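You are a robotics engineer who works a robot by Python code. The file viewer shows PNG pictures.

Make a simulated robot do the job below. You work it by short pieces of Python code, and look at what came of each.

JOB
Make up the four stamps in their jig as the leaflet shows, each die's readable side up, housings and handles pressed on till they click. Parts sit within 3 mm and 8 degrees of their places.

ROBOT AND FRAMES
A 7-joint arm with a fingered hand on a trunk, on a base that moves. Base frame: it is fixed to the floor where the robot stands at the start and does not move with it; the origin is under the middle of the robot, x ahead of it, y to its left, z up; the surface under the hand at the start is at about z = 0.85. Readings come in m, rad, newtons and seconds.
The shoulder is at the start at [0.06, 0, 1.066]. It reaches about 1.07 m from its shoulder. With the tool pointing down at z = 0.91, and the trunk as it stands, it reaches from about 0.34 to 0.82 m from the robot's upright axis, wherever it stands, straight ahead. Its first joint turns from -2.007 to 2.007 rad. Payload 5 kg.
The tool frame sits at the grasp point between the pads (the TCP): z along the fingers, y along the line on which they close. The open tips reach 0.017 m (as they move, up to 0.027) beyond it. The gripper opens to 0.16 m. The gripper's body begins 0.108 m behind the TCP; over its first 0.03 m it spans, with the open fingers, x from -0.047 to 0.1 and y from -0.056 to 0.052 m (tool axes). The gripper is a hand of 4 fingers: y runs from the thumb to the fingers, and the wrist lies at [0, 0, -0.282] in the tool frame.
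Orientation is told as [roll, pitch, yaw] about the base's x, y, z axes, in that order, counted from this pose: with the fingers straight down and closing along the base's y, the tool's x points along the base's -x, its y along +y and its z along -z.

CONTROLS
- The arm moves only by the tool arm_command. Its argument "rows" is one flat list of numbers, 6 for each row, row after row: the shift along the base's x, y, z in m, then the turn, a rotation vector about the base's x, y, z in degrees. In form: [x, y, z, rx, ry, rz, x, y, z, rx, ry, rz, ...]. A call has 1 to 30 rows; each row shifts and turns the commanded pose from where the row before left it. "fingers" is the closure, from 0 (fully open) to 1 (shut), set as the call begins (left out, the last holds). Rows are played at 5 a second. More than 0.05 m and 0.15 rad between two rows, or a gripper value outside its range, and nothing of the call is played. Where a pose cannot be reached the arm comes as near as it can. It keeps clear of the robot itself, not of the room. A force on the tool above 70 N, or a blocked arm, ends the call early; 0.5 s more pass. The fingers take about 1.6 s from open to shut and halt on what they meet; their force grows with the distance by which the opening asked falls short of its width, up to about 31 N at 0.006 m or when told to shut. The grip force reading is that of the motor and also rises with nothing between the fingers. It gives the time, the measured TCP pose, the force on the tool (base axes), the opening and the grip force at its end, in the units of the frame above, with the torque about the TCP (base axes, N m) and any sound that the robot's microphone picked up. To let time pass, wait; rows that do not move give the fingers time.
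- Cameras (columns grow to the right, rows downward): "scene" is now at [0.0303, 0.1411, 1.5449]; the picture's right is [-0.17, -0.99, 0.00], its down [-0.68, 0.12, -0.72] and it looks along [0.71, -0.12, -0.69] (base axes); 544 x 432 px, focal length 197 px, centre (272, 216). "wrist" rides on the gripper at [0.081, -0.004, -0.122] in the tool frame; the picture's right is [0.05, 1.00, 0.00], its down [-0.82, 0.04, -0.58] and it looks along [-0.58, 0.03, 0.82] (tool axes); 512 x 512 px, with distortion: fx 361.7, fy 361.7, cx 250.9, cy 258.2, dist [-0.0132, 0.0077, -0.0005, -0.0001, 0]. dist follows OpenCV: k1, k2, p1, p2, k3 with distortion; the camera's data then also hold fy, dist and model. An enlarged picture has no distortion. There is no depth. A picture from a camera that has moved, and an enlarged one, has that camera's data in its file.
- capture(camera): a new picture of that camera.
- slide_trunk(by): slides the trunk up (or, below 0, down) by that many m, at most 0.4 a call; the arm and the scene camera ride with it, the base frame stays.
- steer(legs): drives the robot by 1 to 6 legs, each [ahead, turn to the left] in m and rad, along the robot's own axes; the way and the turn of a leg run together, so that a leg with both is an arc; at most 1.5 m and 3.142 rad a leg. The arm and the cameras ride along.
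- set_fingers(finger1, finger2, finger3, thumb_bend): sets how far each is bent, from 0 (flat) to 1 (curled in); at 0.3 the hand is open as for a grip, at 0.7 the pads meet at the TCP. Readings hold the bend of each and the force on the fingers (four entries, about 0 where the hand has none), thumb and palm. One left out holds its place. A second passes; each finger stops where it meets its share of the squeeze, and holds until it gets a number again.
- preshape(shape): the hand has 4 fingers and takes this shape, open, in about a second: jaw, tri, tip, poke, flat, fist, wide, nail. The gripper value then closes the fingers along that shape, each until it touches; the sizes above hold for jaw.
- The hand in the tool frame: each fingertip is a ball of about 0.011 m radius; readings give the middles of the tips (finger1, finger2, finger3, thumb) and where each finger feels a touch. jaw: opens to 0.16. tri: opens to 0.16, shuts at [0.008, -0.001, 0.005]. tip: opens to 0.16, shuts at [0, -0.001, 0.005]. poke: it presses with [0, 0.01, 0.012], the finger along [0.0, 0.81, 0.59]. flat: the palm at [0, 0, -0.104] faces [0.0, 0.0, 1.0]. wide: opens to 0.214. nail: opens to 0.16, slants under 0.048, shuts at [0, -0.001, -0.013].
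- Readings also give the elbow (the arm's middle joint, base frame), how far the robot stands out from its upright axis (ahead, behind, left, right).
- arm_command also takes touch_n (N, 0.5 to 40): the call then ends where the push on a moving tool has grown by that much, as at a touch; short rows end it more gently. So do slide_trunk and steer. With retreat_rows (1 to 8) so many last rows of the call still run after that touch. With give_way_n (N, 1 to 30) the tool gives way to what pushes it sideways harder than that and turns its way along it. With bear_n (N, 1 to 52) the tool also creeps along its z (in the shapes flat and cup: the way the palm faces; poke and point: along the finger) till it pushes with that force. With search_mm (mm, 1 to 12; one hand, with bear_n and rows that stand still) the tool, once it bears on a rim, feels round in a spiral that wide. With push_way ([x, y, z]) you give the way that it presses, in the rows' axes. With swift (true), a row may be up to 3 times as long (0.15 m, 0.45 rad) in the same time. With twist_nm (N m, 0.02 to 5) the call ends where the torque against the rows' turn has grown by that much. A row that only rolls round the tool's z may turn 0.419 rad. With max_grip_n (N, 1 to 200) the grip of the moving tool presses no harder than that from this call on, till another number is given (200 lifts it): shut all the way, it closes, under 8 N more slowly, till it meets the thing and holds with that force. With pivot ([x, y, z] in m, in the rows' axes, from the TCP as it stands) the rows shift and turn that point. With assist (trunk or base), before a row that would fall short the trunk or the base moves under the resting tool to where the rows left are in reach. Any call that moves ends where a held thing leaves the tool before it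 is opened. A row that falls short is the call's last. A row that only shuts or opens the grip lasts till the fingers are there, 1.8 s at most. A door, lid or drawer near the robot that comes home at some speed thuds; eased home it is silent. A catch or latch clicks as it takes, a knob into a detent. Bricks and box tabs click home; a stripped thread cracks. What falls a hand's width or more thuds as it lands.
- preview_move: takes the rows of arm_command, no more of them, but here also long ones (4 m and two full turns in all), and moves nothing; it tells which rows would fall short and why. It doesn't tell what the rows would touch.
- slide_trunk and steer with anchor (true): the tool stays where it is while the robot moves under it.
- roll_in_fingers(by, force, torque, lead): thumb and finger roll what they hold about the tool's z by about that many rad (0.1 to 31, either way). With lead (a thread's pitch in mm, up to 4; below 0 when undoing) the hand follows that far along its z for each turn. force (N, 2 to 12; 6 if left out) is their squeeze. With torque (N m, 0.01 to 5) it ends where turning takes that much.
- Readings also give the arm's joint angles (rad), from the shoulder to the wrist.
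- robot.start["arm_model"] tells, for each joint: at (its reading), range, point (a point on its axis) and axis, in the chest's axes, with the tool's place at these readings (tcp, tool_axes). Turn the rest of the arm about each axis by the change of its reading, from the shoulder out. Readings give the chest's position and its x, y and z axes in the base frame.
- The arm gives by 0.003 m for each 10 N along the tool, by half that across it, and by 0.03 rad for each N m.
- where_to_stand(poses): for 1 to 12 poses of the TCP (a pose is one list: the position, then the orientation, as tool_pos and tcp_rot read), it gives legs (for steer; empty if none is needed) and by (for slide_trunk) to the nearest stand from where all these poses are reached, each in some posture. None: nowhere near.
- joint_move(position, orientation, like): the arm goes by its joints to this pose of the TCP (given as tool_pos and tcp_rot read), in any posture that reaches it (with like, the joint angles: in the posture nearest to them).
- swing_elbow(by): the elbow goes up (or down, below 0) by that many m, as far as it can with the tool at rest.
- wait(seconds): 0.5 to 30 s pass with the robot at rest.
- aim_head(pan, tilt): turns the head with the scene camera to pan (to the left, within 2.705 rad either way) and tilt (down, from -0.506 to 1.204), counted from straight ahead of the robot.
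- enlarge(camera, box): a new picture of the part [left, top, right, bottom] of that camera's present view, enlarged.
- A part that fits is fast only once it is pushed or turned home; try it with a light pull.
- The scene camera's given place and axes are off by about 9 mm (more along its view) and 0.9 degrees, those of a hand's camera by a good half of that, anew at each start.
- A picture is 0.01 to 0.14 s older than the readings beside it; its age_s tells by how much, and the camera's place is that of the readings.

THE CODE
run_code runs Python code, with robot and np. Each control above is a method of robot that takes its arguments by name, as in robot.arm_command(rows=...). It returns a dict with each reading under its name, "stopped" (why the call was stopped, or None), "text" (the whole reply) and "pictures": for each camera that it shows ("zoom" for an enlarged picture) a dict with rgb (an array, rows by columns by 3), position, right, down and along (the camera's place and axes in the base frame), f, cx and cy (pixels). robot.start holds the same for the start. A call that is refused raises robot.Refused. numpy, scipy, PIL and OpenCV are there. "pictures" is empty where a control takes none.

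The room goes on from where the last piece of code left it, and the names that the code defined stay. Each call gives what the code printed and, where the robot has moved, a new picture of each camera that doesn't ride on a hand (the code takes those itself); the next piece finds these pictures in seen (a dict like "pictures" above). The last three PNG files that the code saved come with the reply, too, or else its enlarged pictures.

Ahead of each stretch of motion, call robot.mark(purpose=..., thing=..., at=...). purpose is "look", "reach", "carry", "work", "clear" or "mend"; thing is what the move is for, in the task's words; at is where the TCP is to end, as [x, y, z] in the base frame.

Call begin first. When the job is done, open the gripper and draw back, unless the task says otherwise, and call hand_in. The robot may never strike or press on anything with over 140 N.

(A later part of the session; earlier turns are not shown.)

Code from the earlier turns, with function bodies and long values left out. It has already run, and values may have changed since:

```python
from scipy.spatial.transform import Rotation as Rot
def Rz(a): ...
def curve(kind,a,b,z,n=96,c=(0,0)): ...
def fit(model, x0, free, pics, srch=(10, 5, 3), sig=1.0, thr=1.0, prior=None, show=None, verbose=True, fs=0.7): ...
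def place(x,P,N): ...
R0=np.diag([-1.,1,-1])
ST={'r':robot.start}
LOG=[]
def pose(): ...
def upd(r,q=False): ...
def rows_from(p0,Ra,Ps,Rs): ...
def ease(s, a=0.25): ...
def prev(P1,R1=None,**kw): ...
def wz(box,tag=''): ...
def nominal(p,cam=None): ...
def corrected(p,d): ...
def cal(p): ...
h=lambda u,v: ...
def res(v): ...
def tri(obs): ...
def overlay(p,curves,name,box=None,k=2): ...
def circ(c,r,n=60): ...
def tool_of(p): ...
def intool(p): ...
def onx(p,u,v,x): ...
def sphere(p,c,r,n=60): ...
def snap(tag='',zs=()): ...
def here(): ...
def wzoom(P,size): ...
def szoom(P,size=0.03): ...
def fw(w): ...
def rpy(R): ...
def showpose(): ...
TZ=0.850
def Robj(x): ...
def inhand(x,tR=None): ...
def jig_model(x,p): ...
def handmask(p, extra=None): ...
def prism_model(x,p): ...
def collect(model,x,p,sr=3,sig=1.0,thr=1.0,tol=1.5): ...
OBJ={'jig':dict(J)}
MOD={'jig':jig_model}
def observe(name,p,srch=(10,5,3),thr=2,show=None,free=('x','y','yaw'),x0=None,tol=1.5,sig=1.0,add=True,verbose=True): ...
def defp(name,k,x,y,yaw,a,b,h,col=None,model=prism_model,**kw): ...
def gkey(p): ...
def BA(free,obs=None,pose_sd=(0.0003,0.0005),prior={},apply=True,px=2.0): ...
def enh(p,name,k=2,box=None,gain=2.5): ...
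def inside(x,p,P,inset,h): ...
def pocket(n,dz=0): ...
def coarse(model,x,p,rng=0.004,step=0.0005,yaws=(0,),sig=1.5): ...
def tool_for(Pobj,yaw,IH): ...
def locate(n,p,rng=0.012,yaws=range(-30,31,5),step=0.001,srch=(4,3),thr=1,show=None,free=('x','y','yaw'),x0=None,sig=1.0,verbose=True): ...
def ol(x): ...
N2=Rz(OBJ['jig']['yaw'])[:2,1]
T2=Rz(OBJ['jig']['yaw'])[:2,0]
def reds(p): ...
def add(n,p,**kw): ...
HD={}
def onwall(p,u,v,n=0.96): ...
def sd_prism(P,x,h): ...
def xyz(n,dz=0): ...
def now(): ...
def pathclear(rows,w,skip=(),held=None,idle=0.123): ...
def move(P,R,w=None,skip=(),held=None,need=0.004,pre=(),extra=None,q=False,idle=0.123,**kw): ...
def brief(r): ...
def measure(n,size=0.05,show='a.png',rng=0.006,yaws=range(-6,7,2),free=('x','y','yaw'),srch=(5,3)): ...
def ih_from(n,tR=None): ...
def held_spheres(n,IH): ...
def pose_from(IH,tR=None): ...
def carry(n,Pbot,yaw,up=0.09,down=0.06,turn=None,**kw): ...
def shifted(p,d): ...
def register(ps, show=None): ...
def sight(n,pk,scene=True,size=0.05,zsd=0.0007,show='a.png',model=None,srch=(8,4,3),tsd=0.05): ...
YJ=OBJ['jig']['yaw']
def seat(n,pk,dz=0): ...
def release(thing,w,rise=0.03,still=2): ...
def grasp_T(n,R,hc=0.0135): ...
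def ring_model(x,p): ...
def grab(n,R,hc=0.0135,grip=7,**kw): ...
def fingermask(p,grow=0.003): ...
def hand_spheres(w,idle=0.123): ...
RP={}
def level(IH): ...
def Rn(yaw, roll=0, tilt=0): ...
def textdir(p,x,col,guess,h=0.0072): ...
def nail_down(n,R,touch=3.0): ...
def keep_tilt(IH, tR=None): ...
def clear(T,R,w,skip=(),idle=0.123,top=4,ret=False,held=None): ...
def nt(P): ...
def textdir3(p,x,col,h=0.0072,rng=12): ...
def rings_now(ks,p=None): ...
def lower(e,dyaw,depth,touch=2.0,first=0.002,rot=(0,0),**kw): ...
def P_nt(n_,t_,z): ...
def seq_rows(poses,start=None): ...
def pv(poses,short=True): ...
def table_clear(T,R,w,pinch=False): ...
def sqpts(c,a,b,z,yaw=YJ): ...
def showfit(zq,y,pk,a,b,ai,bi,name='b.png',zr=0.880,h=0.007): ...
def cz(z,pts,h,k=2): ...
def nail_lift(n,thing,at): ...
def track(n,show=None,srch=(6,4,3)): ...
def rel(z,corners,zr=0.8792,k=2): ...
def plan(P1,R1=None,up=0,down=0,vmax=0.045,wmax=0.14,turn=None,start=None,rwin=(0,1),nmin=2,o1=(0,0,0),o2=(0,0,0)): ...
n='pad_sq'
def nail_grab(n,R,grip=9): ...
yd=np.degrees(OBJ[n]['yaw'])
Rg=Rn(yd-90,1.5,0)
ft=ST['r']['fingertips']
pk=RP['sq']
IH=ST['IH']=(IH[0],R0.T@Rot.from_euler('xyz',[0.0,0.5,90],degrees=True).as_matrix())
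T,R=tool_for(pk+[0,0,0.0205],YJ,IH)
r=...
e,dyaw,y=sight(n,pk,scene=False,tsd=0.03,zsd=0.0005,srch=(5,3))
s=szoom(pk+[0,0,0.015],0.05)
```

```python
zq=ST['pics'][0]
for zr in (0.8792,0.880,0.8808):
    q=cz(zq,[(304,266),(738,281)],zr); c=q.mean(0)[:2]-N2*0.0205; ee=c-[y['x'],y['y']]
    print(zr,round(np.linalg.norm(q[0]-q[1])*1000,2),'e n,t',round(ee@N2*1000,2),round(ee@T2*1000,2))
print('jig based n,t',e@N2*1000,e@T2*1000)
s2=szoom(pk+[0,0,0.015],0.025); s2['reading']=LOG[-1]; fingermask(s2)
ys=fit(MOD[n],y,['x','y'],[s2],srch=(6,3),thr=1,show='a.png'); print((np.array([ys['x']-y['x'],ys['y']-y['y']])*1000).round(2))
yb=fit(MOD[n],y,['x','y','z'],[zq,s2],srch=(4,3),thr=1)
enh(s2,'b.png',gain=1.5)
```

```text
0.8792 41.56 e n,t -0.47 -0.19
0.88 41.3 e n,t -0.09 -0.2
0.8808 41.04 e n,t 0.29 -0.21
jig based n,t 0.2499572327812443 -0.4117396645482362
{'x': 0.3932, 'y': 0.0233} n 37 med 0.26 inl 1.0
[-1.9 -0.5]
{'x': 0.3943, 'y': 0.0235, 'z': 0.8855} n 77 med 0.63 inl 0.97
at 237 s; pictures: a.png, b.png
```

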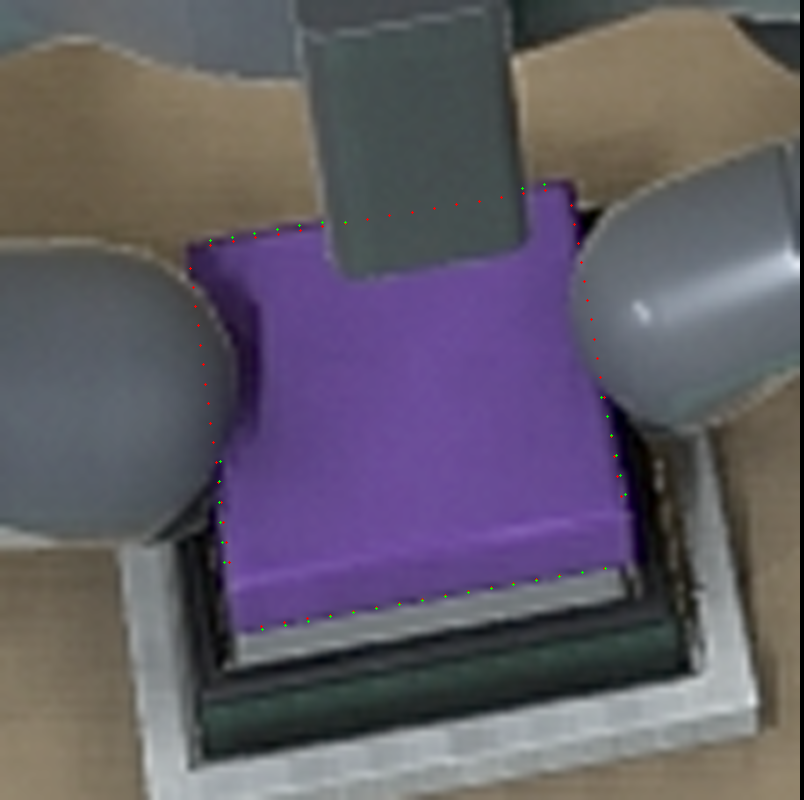

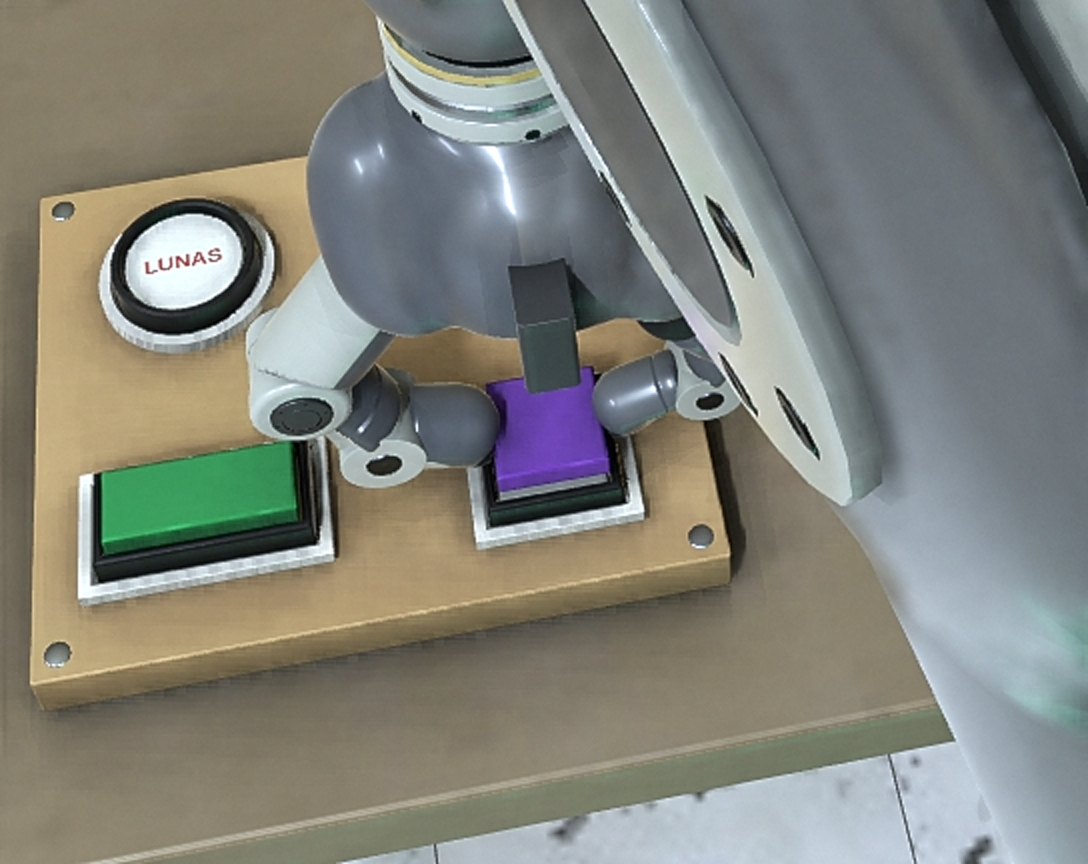

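```python
def sreg(s,use=('round','oval','rect','sq'),show=None):
    j=dict(OBJ['jig'],inner=False,use=use); y=fit(jig_model,j,['x','y'],[s],srch=(6,3,2),thr=3,show=show,verbose=False); d=np.array([j['x']-y['x'],j['y']-y['y'],0])
    print('scene register mm',(d*1000).round(1),'n',y['_n'],'med',round(y['_med'],2)); return shifted(s,d)
sq_=sreg(s2,show='a.png')
yb=fit(MOD[n],y,['x','y','z'],[zq,sq_],srch=(4,3),thr=1)
ee=pk[:2]-[yb['x'],yb['y']]; print(ee@N2*1000,ee@T2*1000,(yb['z']-pk[2])*1000)
```

```text
scene register mm [-0.1 -0.   0. ] n 206 med 0.26
{'x': 0.3943, 'y': 0.0234, 'z': 0.8854} n 77 med 0.64 inl 0.95
1.1761452995511714 -0.40499484258937807 18.872785099019907
at 237 s; pictures: a.png
```

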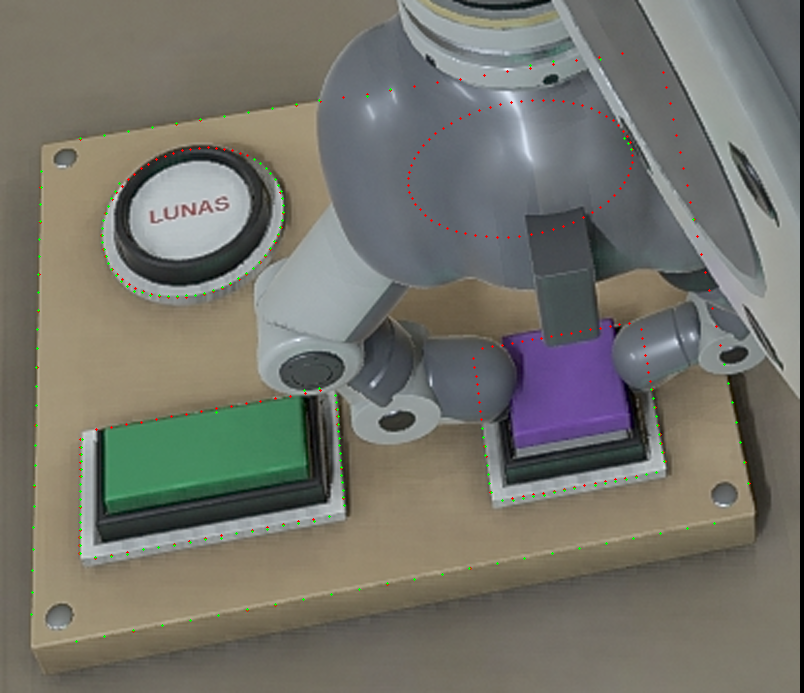

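```python
OBJ[n].update(a=0.0167,b=0.0167)
ST['IH']=inhand(dict(y,x=yb['x'],y=yb['y'],z=yb['z']),(here()[0]+ST['d'],here()[1]))
def sight2(n,pk,show='a.png',zsd=0.002,tsd=0.02):
    e,dyaw,y=sight(n,pk,scene=False,tsd=tsd,zsd=0.0005,srch=(5,3),show=None); zq=ST['pics'][0]
    s=szoom(pk+[0,0,0.015],0.025); s['reading']=LOG[-1]; fingermask(s); s=sreg(s)
    yb=fit(MOD[n],y,['x','y','z'],[zq,s],srch=(5,3),thr=1,show=show); ee=pk[:2]-[yb['x'],yb['y']]
    print('wrist n,t',round(e@N2*1000,2),round(e@T2*1000,2),'| stereo n,t',round(ee@N2*1000,2),round(ee@T2*1000,2),'over floor',round((yb['z']-pk[2])*1000,1)); ST['pics']=[zq,s]
    return ee,dyaw,yb
r=lower(0.0008*N2-0.0003*T2,0.0,0.0044,touch=3.5)
e,dyaw,y=sight2(n,pk); enh(ST['pics'][0],'c.png',gain=1.6)
```

```text
in hand [-0.3 -2.  -0.7] rot [-1.1  0.9 89.6]
time_s=237.9 tool_pos=[0.3975, 0.023, 0.8811] tcp_rot=[0.003, -0.003, -2.772] ft_force=[0.3, 0.4, 0.0] width=0.0274 finger_force=5.5 finger forces=[0.0, 4.1, 0.0, 0.0, 3.5, 0.1]  
   > touch: [-, [0.0002, 0.0146, -0.0078], -, [0.0002, -0.019, -0.0092]]
part at {'x': 0.3966, 'y': 0.0241, 'z': 0.8818, 'yaw': -1.2081, 'rx': 0.0036, 'ry': 0.0238}
register mm [-1.5  0.8 -0.1] n 80 med 0.3 | read-cam [-0.1  1.3 -0.2]
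{'x': 0.3952, 'y': 0.0243, 'z': 0.8818, 'rx': 0.003, 'ry': 0.0243, 'yaw': -1.2087} n 42 med 0.12 inl 0.98
in hand [-0.2 -2.  -0.7] rot [-1.1  0.9 89.6]
to go mm [-0. -0.] yaw 0.3 tilt [0.2 1.4] bottom over floor 15.3
scene register mm [-0. -0.  0.] n 217 med 0.25
{'x': 0.3949, 'y': 0.0242, 'z': 0.8814} n 74 med 0.37 inl 0.99
wrist n,t -0.02 0.04 | stereo n,t 0.28 0.08 over floor 14.9
at 238 s; pictures: scene, a.png, c.png
```

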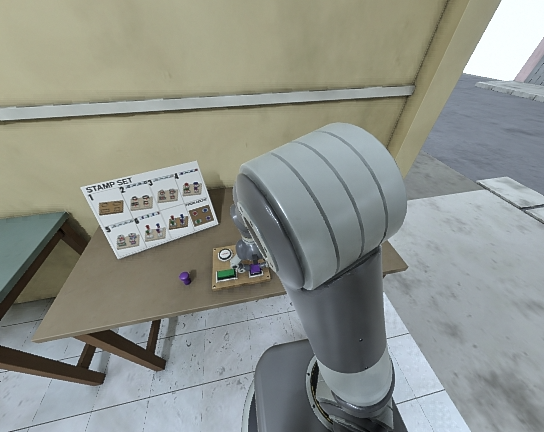

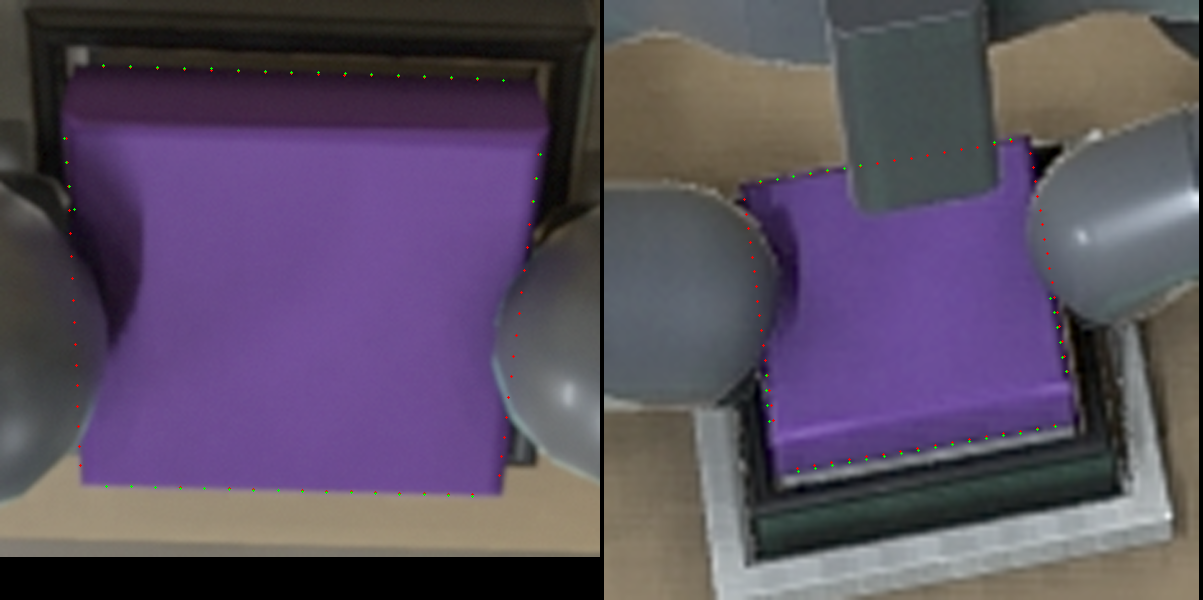

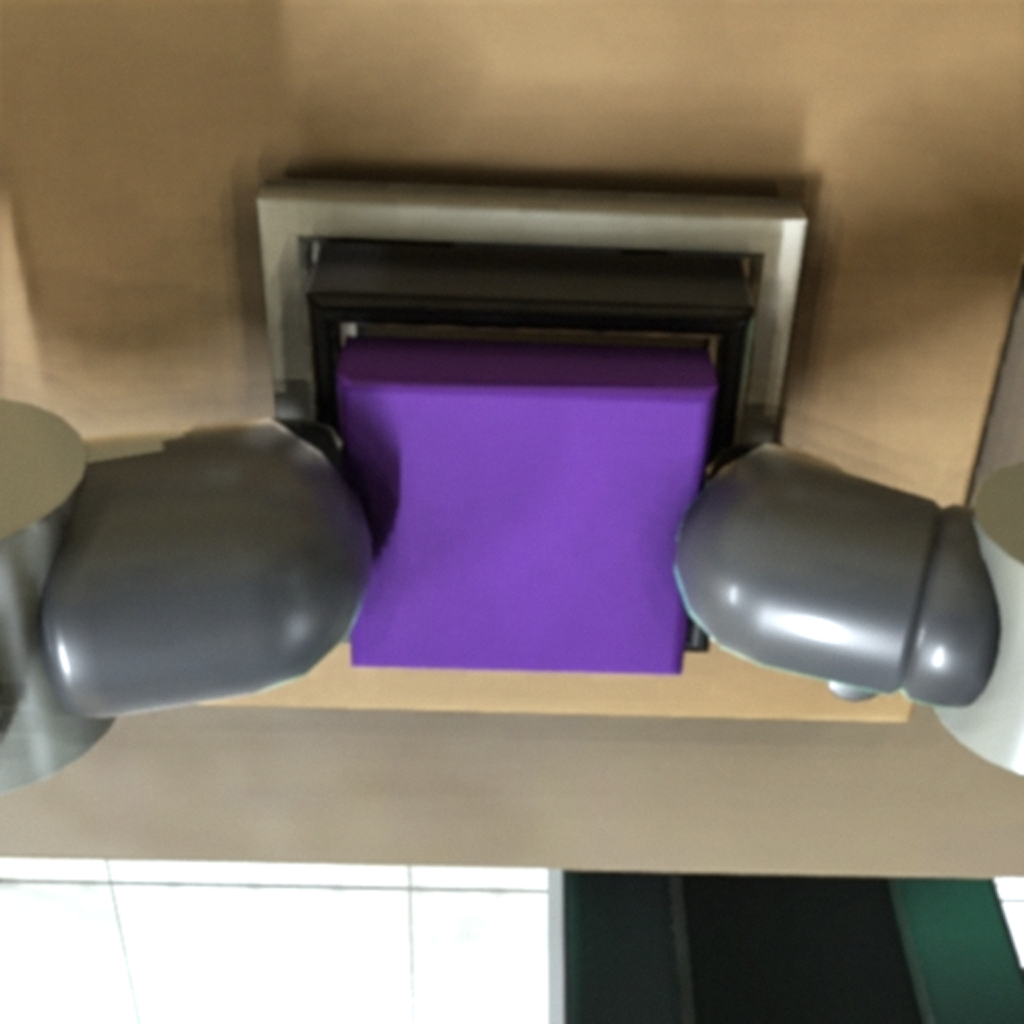

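```python
t,R=now(); robot.mark(purpose='clear',thing='purple pad',at=t.tolist())
r=upd(robot.arm_command(rows=[0]*12,fingers=fw(0.046)))
z=wzoom(pk+[0,0,0.016],0.05); enh(z,'a.png',gain=1.6); s=szoom(pk+[0,0,0.015],0.025); enh(s,'b.png',gain=1.3)
```

```text
time_s=239.4 tool_pos=[0.3969, 0.0232, 0.879] tcp_rot=[0.005, -0.003, -2.772] ft_force=[0.5, -0.2, -0.2] width=0.0481 finger_force=0.0 finger forces=[0.1, 0.0, 0.0, 0.0, 0.0, 0.1]  
   > mean force: [-0.02, -0.08, 0.46]
at 239 s; pictures: scene, a.png, b.png
```

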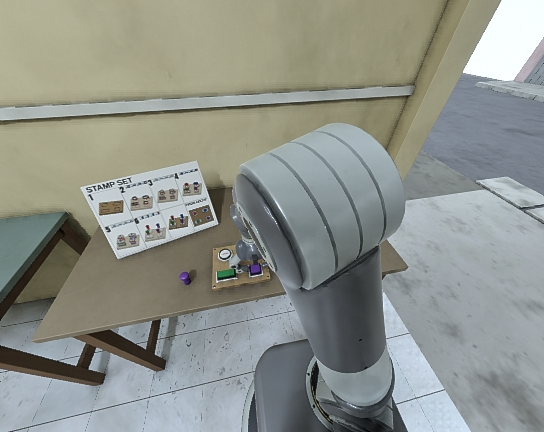

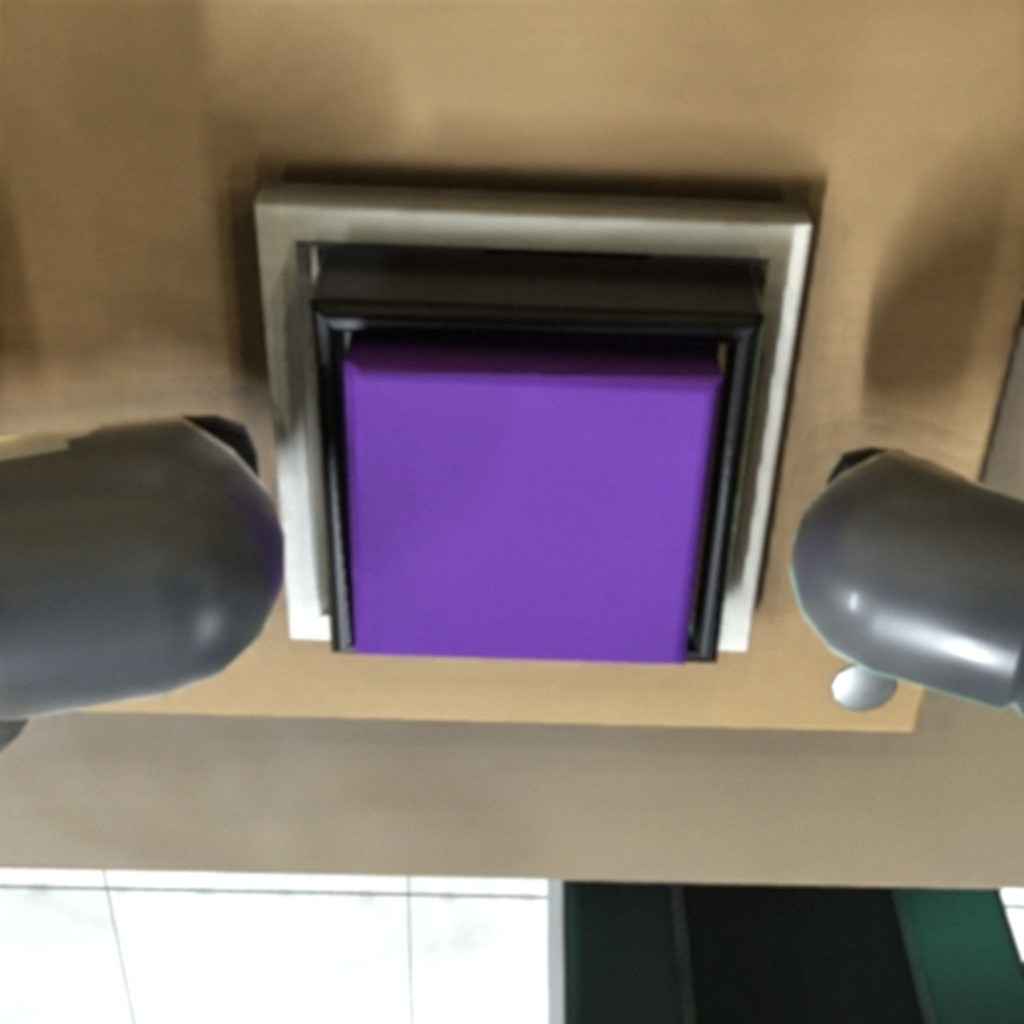

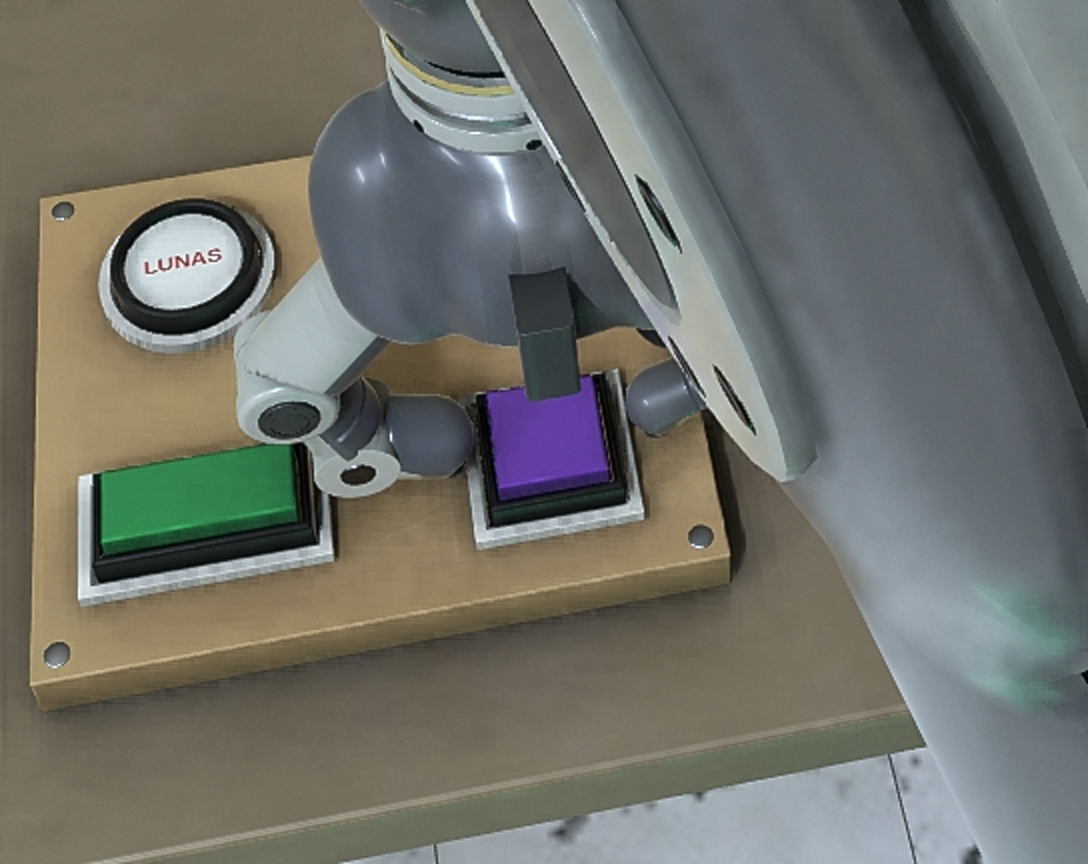

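```python
OBJ['pad_sq'].update(x=RP['sq'][0],y=RP['sq'][1],z=0.8785,yaw=YJ)
n='pad_oval'; OBJ[n].update(z=0.851,h=0.0074,a=0.0277,b=0.0177); yd=np.degrees(OBJ[n]['yaw'])
for ps in (yd,yd-180): print(ps,end=' '); clear(xyz(n),Rn(ps,1.5,0),0.046,skip=[n])
Rg=Rn(yd-180,1.5,0)
robot.mark(purpose='reach',thing='blue pad',at=xyz(n,0.0).tolist())
r=move(xyz(n,0.02),Rg,w=None,skip=[n,'ring_sq','pad_sq','die_sq'],pre=[0,0,0.006,0,0,0],up=0.08,down=0.09,rwin=(0.12,0.85),need=0.008)
y=measure(n,size=0.055); print(np.degrees(y['yaw']))
yy=fit(MOD[n],OBJ[n],['x','y','yaw','a','b'],[ST['z']],srch=(5,3),thr=0.7); enh(ST['z'],'b.png',gain=1.3)
```

```text
27.087218059609405 clear: handle blue 19, jig 53, handle red 60, ring_oval 75
-152.9127819403906 clear: handle blue 3, handle red 71, jig 87, ring_oval 111
10 rows, path clear: pad_rect 14, handle blue 15, jig 16
time_s=241.8 tool_pos=[0.6587, 0.0148, 0.8723] tcp_rot=[0.029, -0.003, -2.671] ft_force=[-1.0, -0.1, 0.6] width=0.0482 finger_force=0.1 finger forces=[0.0, 0.0, 0.0, 0.1, 0.1, 0.1]  
pad_oval {'x': 0.6609, 'y': 0.0137, 'yaw': 0.4881} n 61 med 0.4 inl 1.0
  shift mm [ 0.8 -0.2] deg 0.9
27.964919549654777
{'x': 0.6608, 'y': 0.0137, 'yaw': 0.4885, 'a': 0.0278, 'b': 0.0178} n 61 med 0.17 inl 0.98
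at 242 s; pictures: scene, a.png, b.png
```

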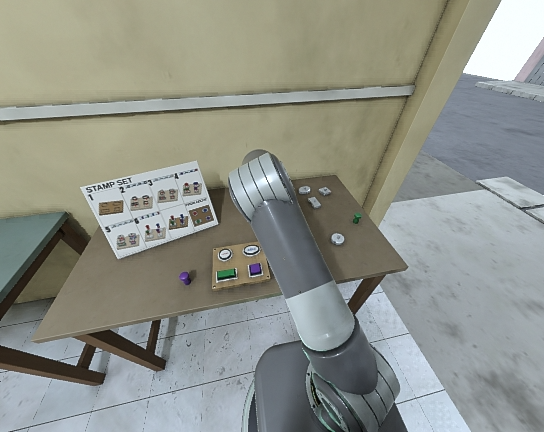

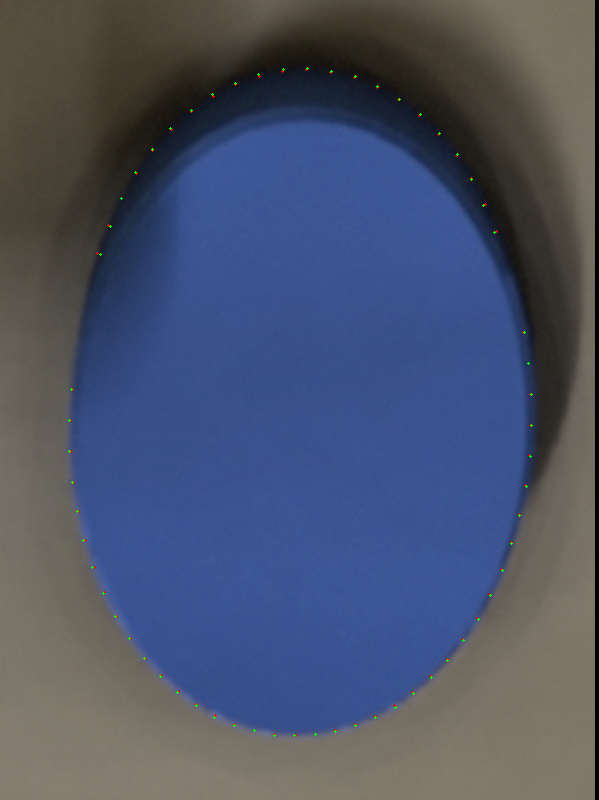

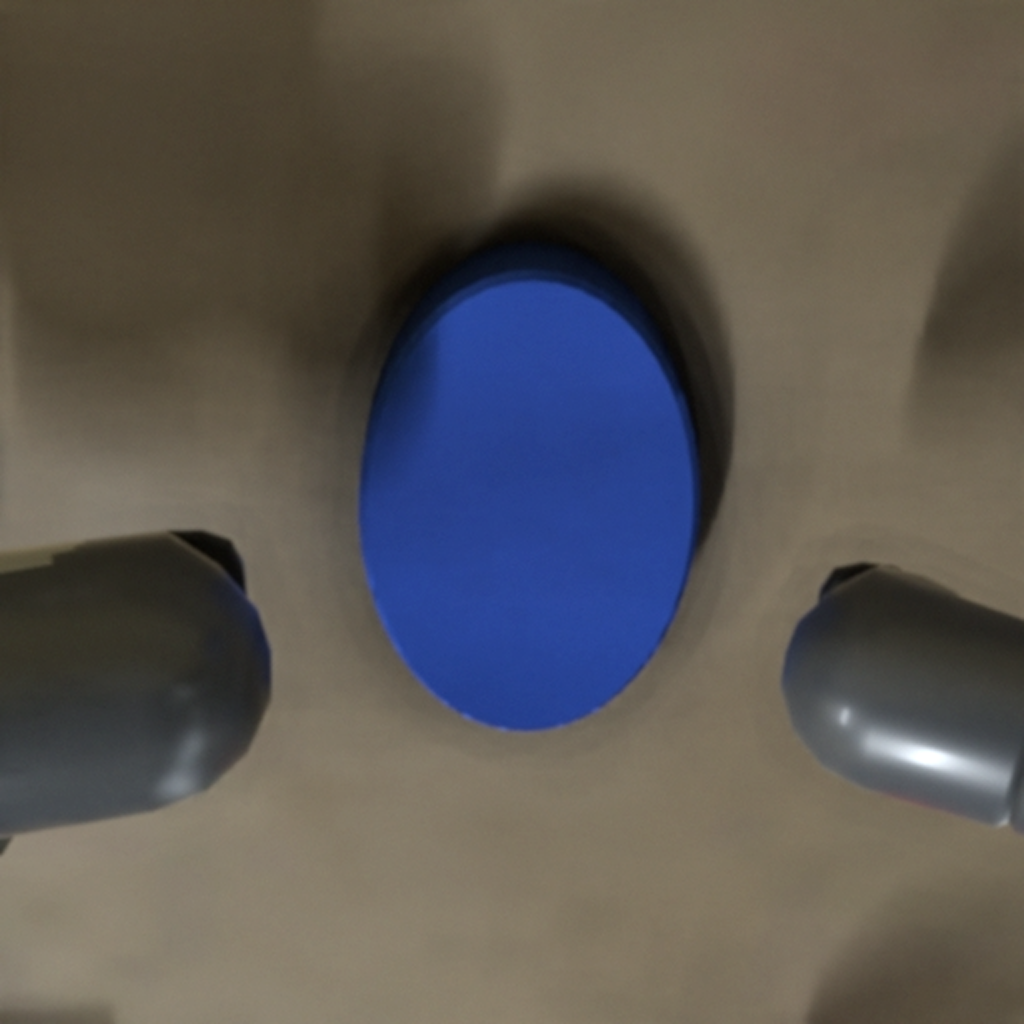

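```python
p=ST['snap']; enh(p,'a.png',gain=1.3)
print(HD)
yd=np.degrees(OBJ[n]['yaw'])
for d_ in (0,-3,-5,-8): print(d_,end=' '); clear(xyz(n,-0.002),Rn(yd-180+d_,1.5,0),0.046,skip=[n])
```

```text
{'red': array([ 0.57079718, -0.07064518,  0.89779279]), 'blue': array([ 0.74024684, -0.03476131,  0.89395168]), 'green': array([ 0.74365161, -0.38910176,  0.89320118]), 'purple': array([0.31629796, 0.26280714, 0.89553441])}
0 clear: handle blue 1, handle red 71, jig 86, ring_oval 110
-3 clear: handle blue 4, handle red 68, jig 90, h_rect 114
-5 clear: handle blue 7, handle red 66, jig 92, h_rect 113
-8 clear: handle blue 11, handle red 62, jig 95, h_rect 113
at 242 s; pictures: a.png
```

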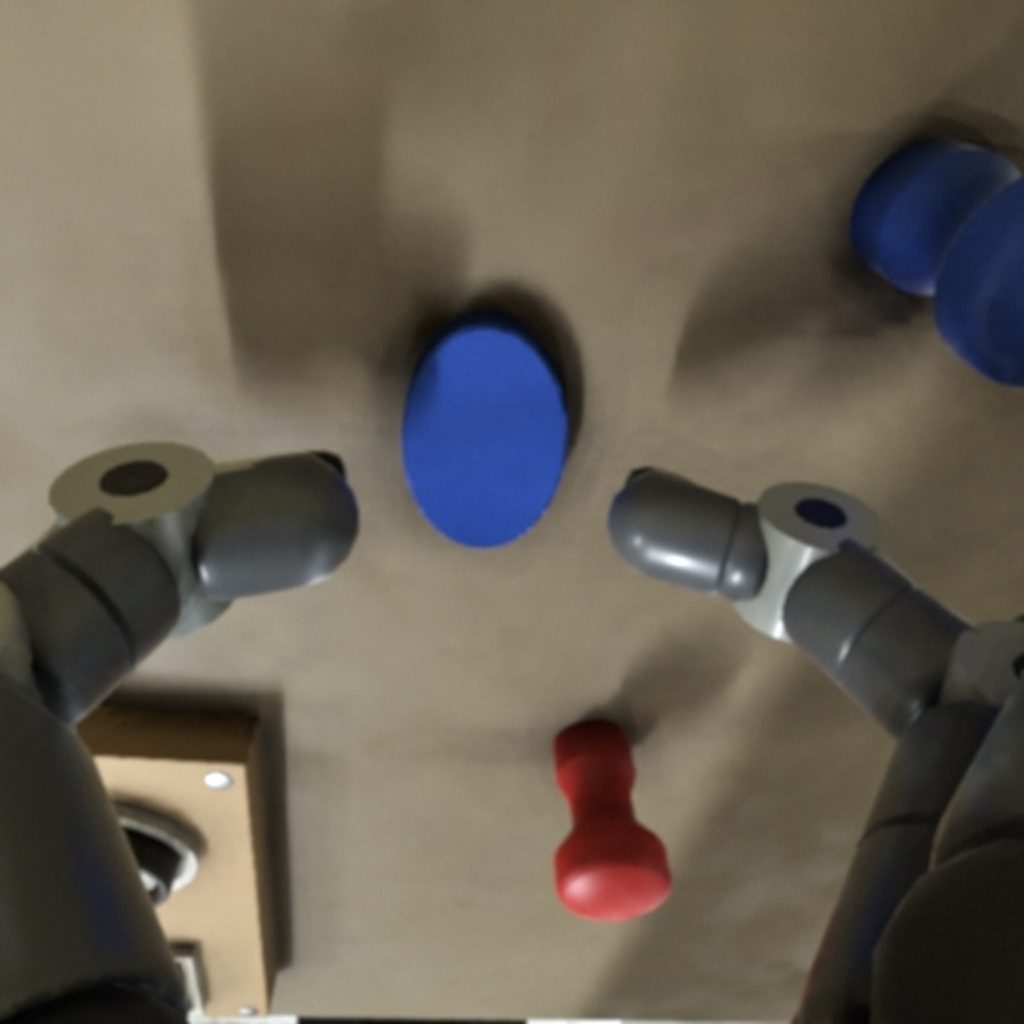

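```python
OBJ[n].update(a=0.0278,b=0.0178)
Rg=Rn(yd-187,1.5,0)
nail_grab(n,Rg)
ft=ST['r']['fingertips']; print('centre gap less width',round(ft[1][1]-ft[3][1]-2*OBJ[n]['b'],4))
y=nail_lift(n,'blue pad',np.r_[RP['oval'][:2],0.881])
```

```text
time_s=244.4 tool_pos=[0.6589, 0.0166, 0.8483] tcp_rot=[0.026, -0.004, -2.776] ft_force=[0.5, -0.3, 2.4] width=0.0482 finger_force=0.0 finger forces=[0.0, 0.0, 0.1, 0.0, 2.3, 0.1] STOP: stopped in row 10: the force on the tool changed by as much as was ask
   > touch: [-, -, -, [-0.0003, -0.0354, -0.0023]]
time_s=245.1 tool_pos=[0.6588, 0.0169, 0.8482] tcp_rot=[0.023, 0.0, -2.778] ft_force=[-0.6, 0.6, 4.3] width=0.0482 finger_force=0.1 finger forces=[0.0, 0.1, 0.0, 0.0, 4.7, 0.1]  
   > mean force: [-0.27, 0.24, 3.14]
   > touch: [-, -, -, [0.0007, -0.0359, -0.0018]]
at [-0.6  1.2 -1.9]
time_s=247.4 tool_pos=[0.6605, 0.0149, 0.8501] tcp_rot=[0.04, 0.001, -2.778] ft_force=[-0.5, 0.5, 3.6] width=0.0295 finger_force=5.4 finger forces=[1.8, 3.4, 1.9, 0.0, 3.3, 0.0]  
   > mean force: [-0.27, -0.47, 3.98]
   > touch: [[0.0301, 0.1113, 0.005], [0.0002, 0.0163, -0.0079], [-0.0296, 0.1116, 0.005], [0.0, -0.0197, -0.0091]]
at [-0.1  0.2 -0.8] [[0.0303, 0.1121, -0.0043], [0.0, 0.024, -0.0116], [-0.0302, 0.1118, -0.0051], [0.0004, -0.0292, -0.015]]
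{'x': 0.66, 'y': 0.0161, 'z': 0.8511, 'rx': -0.0056, 'ry': -0.0002, 'yaw': 0.4871} n 48 med 0.17 inl 0.96
in hand [ 0.8 -1.5 -0.9] rot [   2.    -0.1 -172.9]
centre gap less width 0.0176
time_s=248.6 tool_pos=[0.6587, 0.0149, 0.863] tcp_rot=[0.026, 0.003, -2.779] ft_force=[0.4, -0.1, -1.3] width=0.0295 finger_force=4.6 finger forces=[0.1, 3.2, 0.1, 0.0, 3.3, 0.1]  
   > touch: [-, [-0.0004, 0.0162, -0.0085], -, [-0.0003, -0.0192, -0.0087]]
[[0.0303, 0.1095, -0.0027], [0.0, 0.024, -0.0116], [-0.0297, 0.1099, -0.0026], [0.0004, -0.0292, -0.015]]
{'x': 0.6595, 'y': 0.0175, 'z': 0.8642, 'rx': 0.0059, 'ry': -0.0026, 'yaw': 0.4891} n 48 med 0.15 inl 1.0
in hand [ 1.1 -1.5 -1. ] rot [   1.8   -0.3 -172.8]
at 249 s; pictures: scene, b.png, a.png
```

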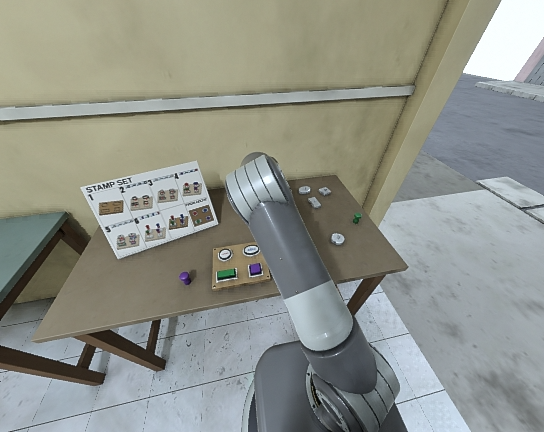

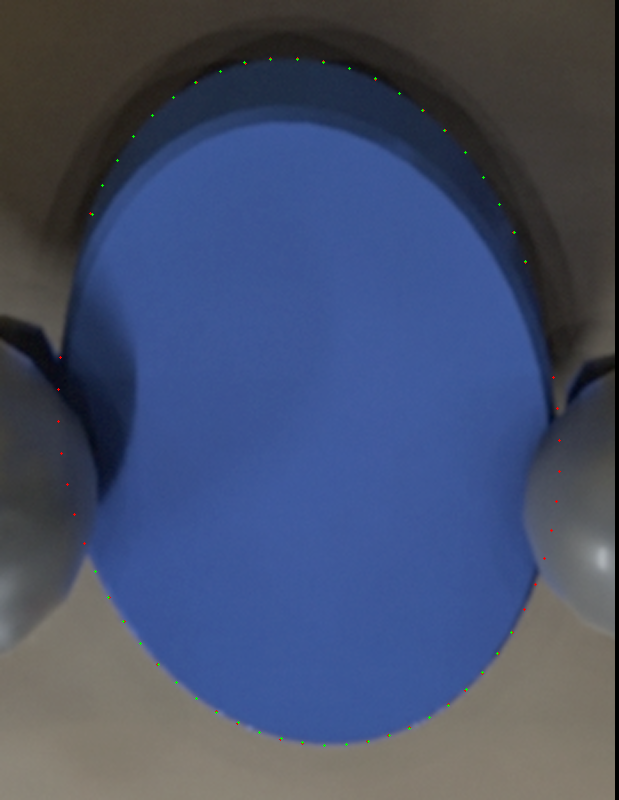

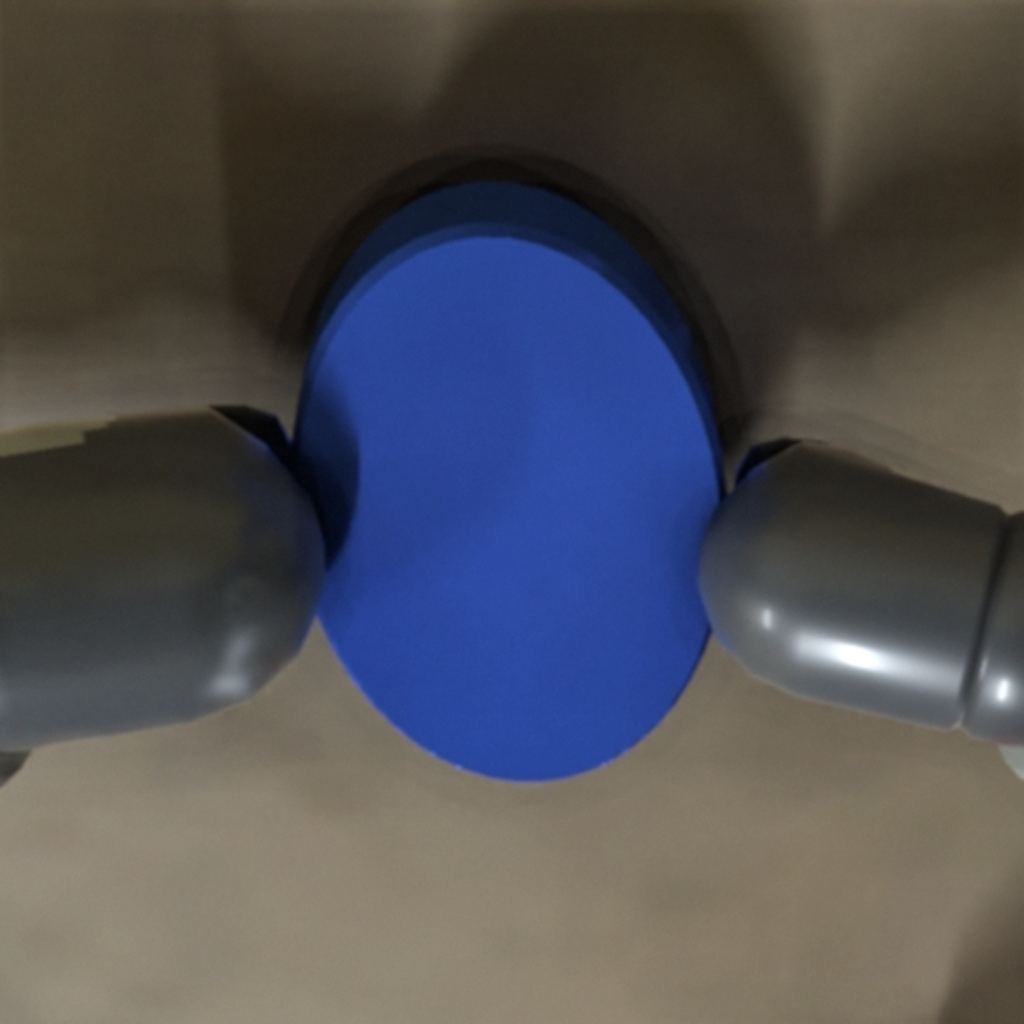

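```python
IH=ST['IH']; pk=RP['oval']
T,R=tool_for(pk+[0,0,0.0195],YJ+np.pi,IH); print(T,np.degrees(rpy(R)))
r=move(T,R,skip=[n],held=held_spheres(n,IH),up=0.085,down=0.05,o1=(-0.02,0.01,0),vmax=0.028,wmax=0.12,need=0.003,rwin=(0.25,0.9))
print(r['fingertips'])
ST['use']=['oval']
e,dyaw,y=sight2(n,pk); enh(ST['pics'][0],'c.png',gain=1.6)
```

```text
[0.48219293 0.0594882  0.88510845] [  1.79666116  -0.03963159 -76.10645803]
17 rows, path clear: ring_oval 6, handle blue 9, die_oval 11
time_s=252.4 tool_pos=[0.4824, 0.0609, 0.8851] tcp_rot=[0.031, -0.004, -1.331] ft_force=[0.8, 0.9, 0.6] width=0.0287 finger_force=4.9 finger forces=[0.1, 3.6, 0.0, 0.0, 3.7, 0.0]  
   > touch: [-, [-0.0009, 0.0168, -0.0069], -, [0.0, -0.0186, -0.009]]
[[0.0303, 0.1095, -0.0027], [-0.0004, 0.0246, -0.0109], [-0.0297, 0.1099, -0.0026], [0.0004, -0.0292, -0.015]]
register mm [-1.3  0.1  0. ] n 108 med 0.26 | read-cam [-0.5  0.7  0.1]
{'x': 0.4802, 'y': 0.0606, 'z': 0.885, 'rx': -0.0032, 'ry': 0.0003, 'yaw': 1.9346} n 50 med 0.18 inl 0.96
in hand [ 0.6 -1.4  0. ] rot [   1.8   -0.3 -173. ]
to go mm [ 0.3 -0.4] yaw 0.2 tilt [-0.2  0. ] bottom over floor 18.5
scene register mm [-0.  -0.1  0. ] n 269 med 0.23
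{'x': 0.4802, 'y': 0.0606, 'z': 0.885} n 84 med 0.28 inl 0.96
wrist n,t 0.13 0.5 | stereo n,t 0.12 0.5 over floor 18.5
at 252 s; pictures: scene, a.png, c.png
```

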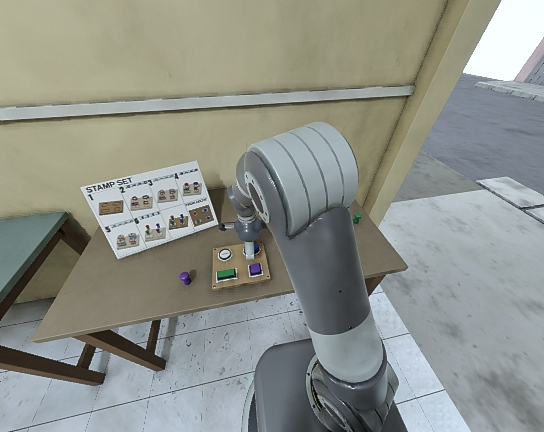

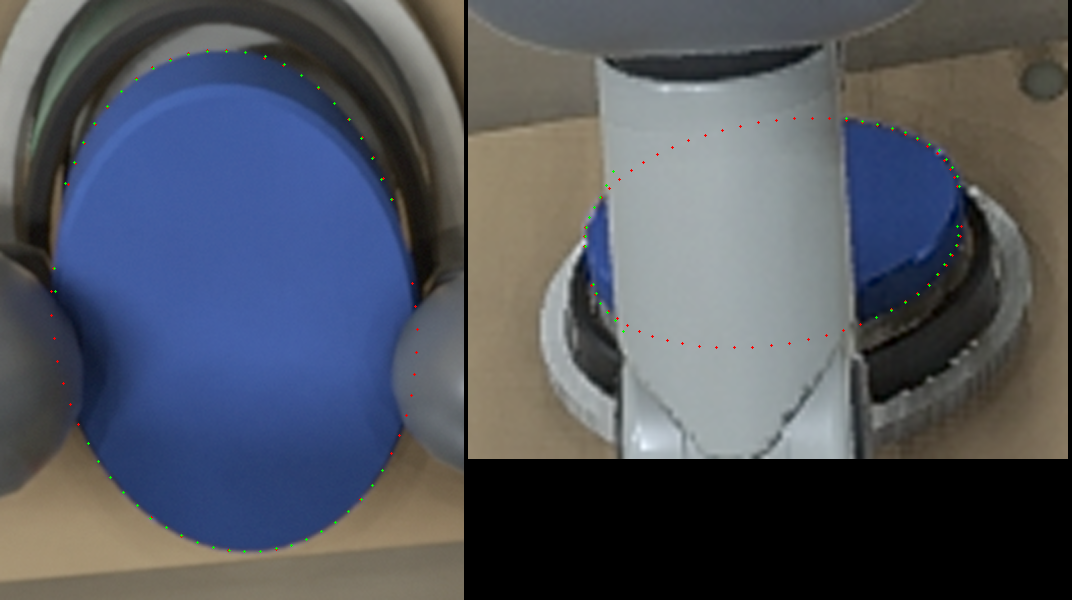

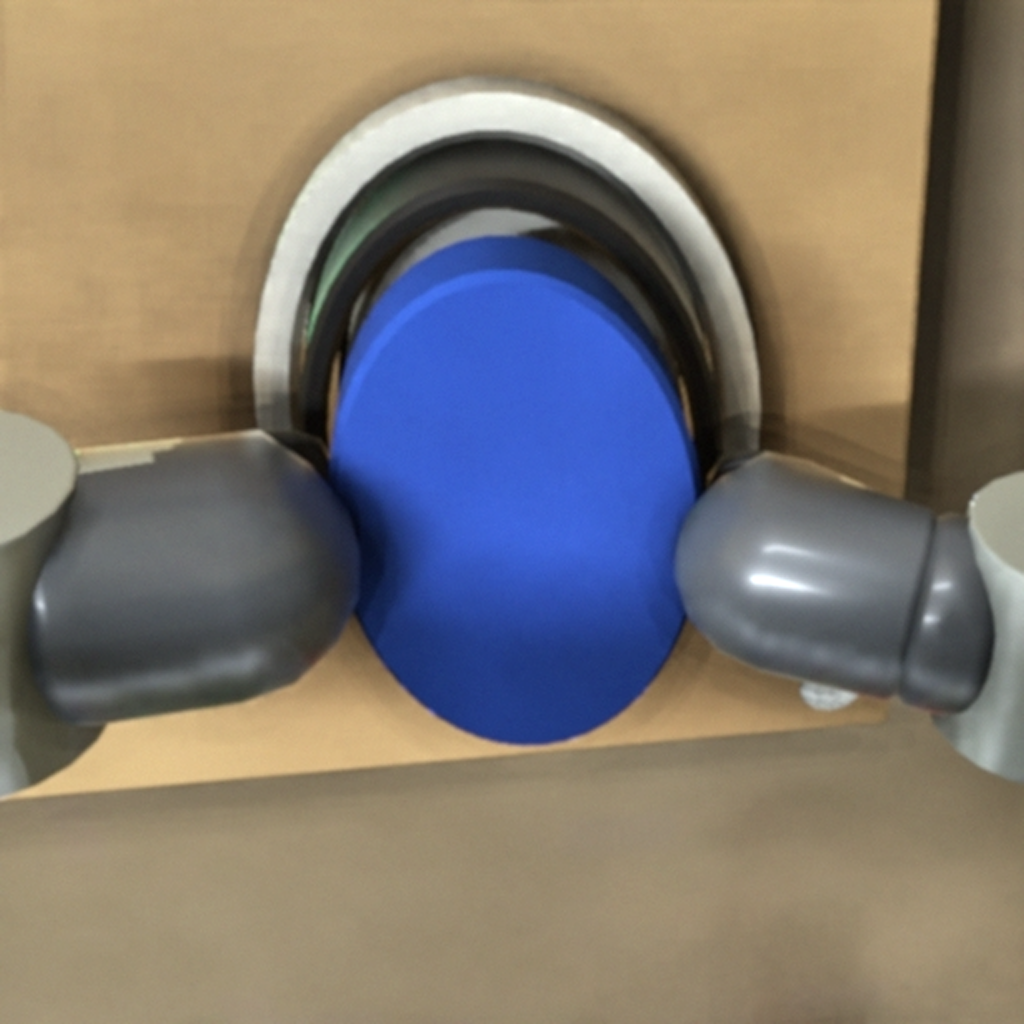

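```python
r=lower(e,dyaw*0,0.0040,touch=3.5)
e,dyaw,y=sight2(n,pk); zq=ST['pics'][0]
g=dict(OBJ['ring_oval'],z=0.8665)
overlay(zq,[place(g,*curve('e',0.0315,0.0215,0.0137,96))[0],place(g,*curve('e',0.0285,0.0185,0.0137,96))[0]],'c.png',box=(200,50,850,800))
```

```text
time_s=253.1 tool_pos=[0.4826, 0.0602, 0.8813] tcp_rot=[0.031, -0.004, -1.331] ft_force=[-0.7, 0.5, 0.5] width=0.0287 finger_force=5.2 finger forces=[0.0, 4.3, 0.1, 0.0, 3.9, 0.0]  
   > touch: [-, [0.0014, 0.0173, -0.0063], -, [0.0003, -0.0196, -0.0087]]
part at {'x': 0.4806, 'y': 0.0599, 'z': 0.8808, 'yaw': 1.9326, 'rx': -0.0043, 'ry': 0.0009}
register mm [0.5 0.4 0.4] n 112 med 0.32 | read-cam [1.  1.1 0.9]
{'x': 0.4806, 'y': 0.0596, 'z': 0.8808, 'rx': -0.0049, 'ry': 0.0013, 'yaw': 1.9358} n 51 med 0.18 inl 0.94
in hand [ 0.6 -1.4  0. ] rot [   1.8   -0.3 -172.8]
to go mm [-0.1  0.5] yaw 0.2 tilt [-0.3  0.1] bottom over floor 14.3
scene register mm [ 0.  -0.1  0. ] n 271 med 0.23
{'x': 0.4806, 'y': 0.0598, 'z': 0.881} n 84 med 0.28 inl 0.95
wrist n,t 0.05 -0.54 | stereo n,t 0.01 -0.38 over floor 14.5
at 253 s; pictures: scene, a.png, c.png
```

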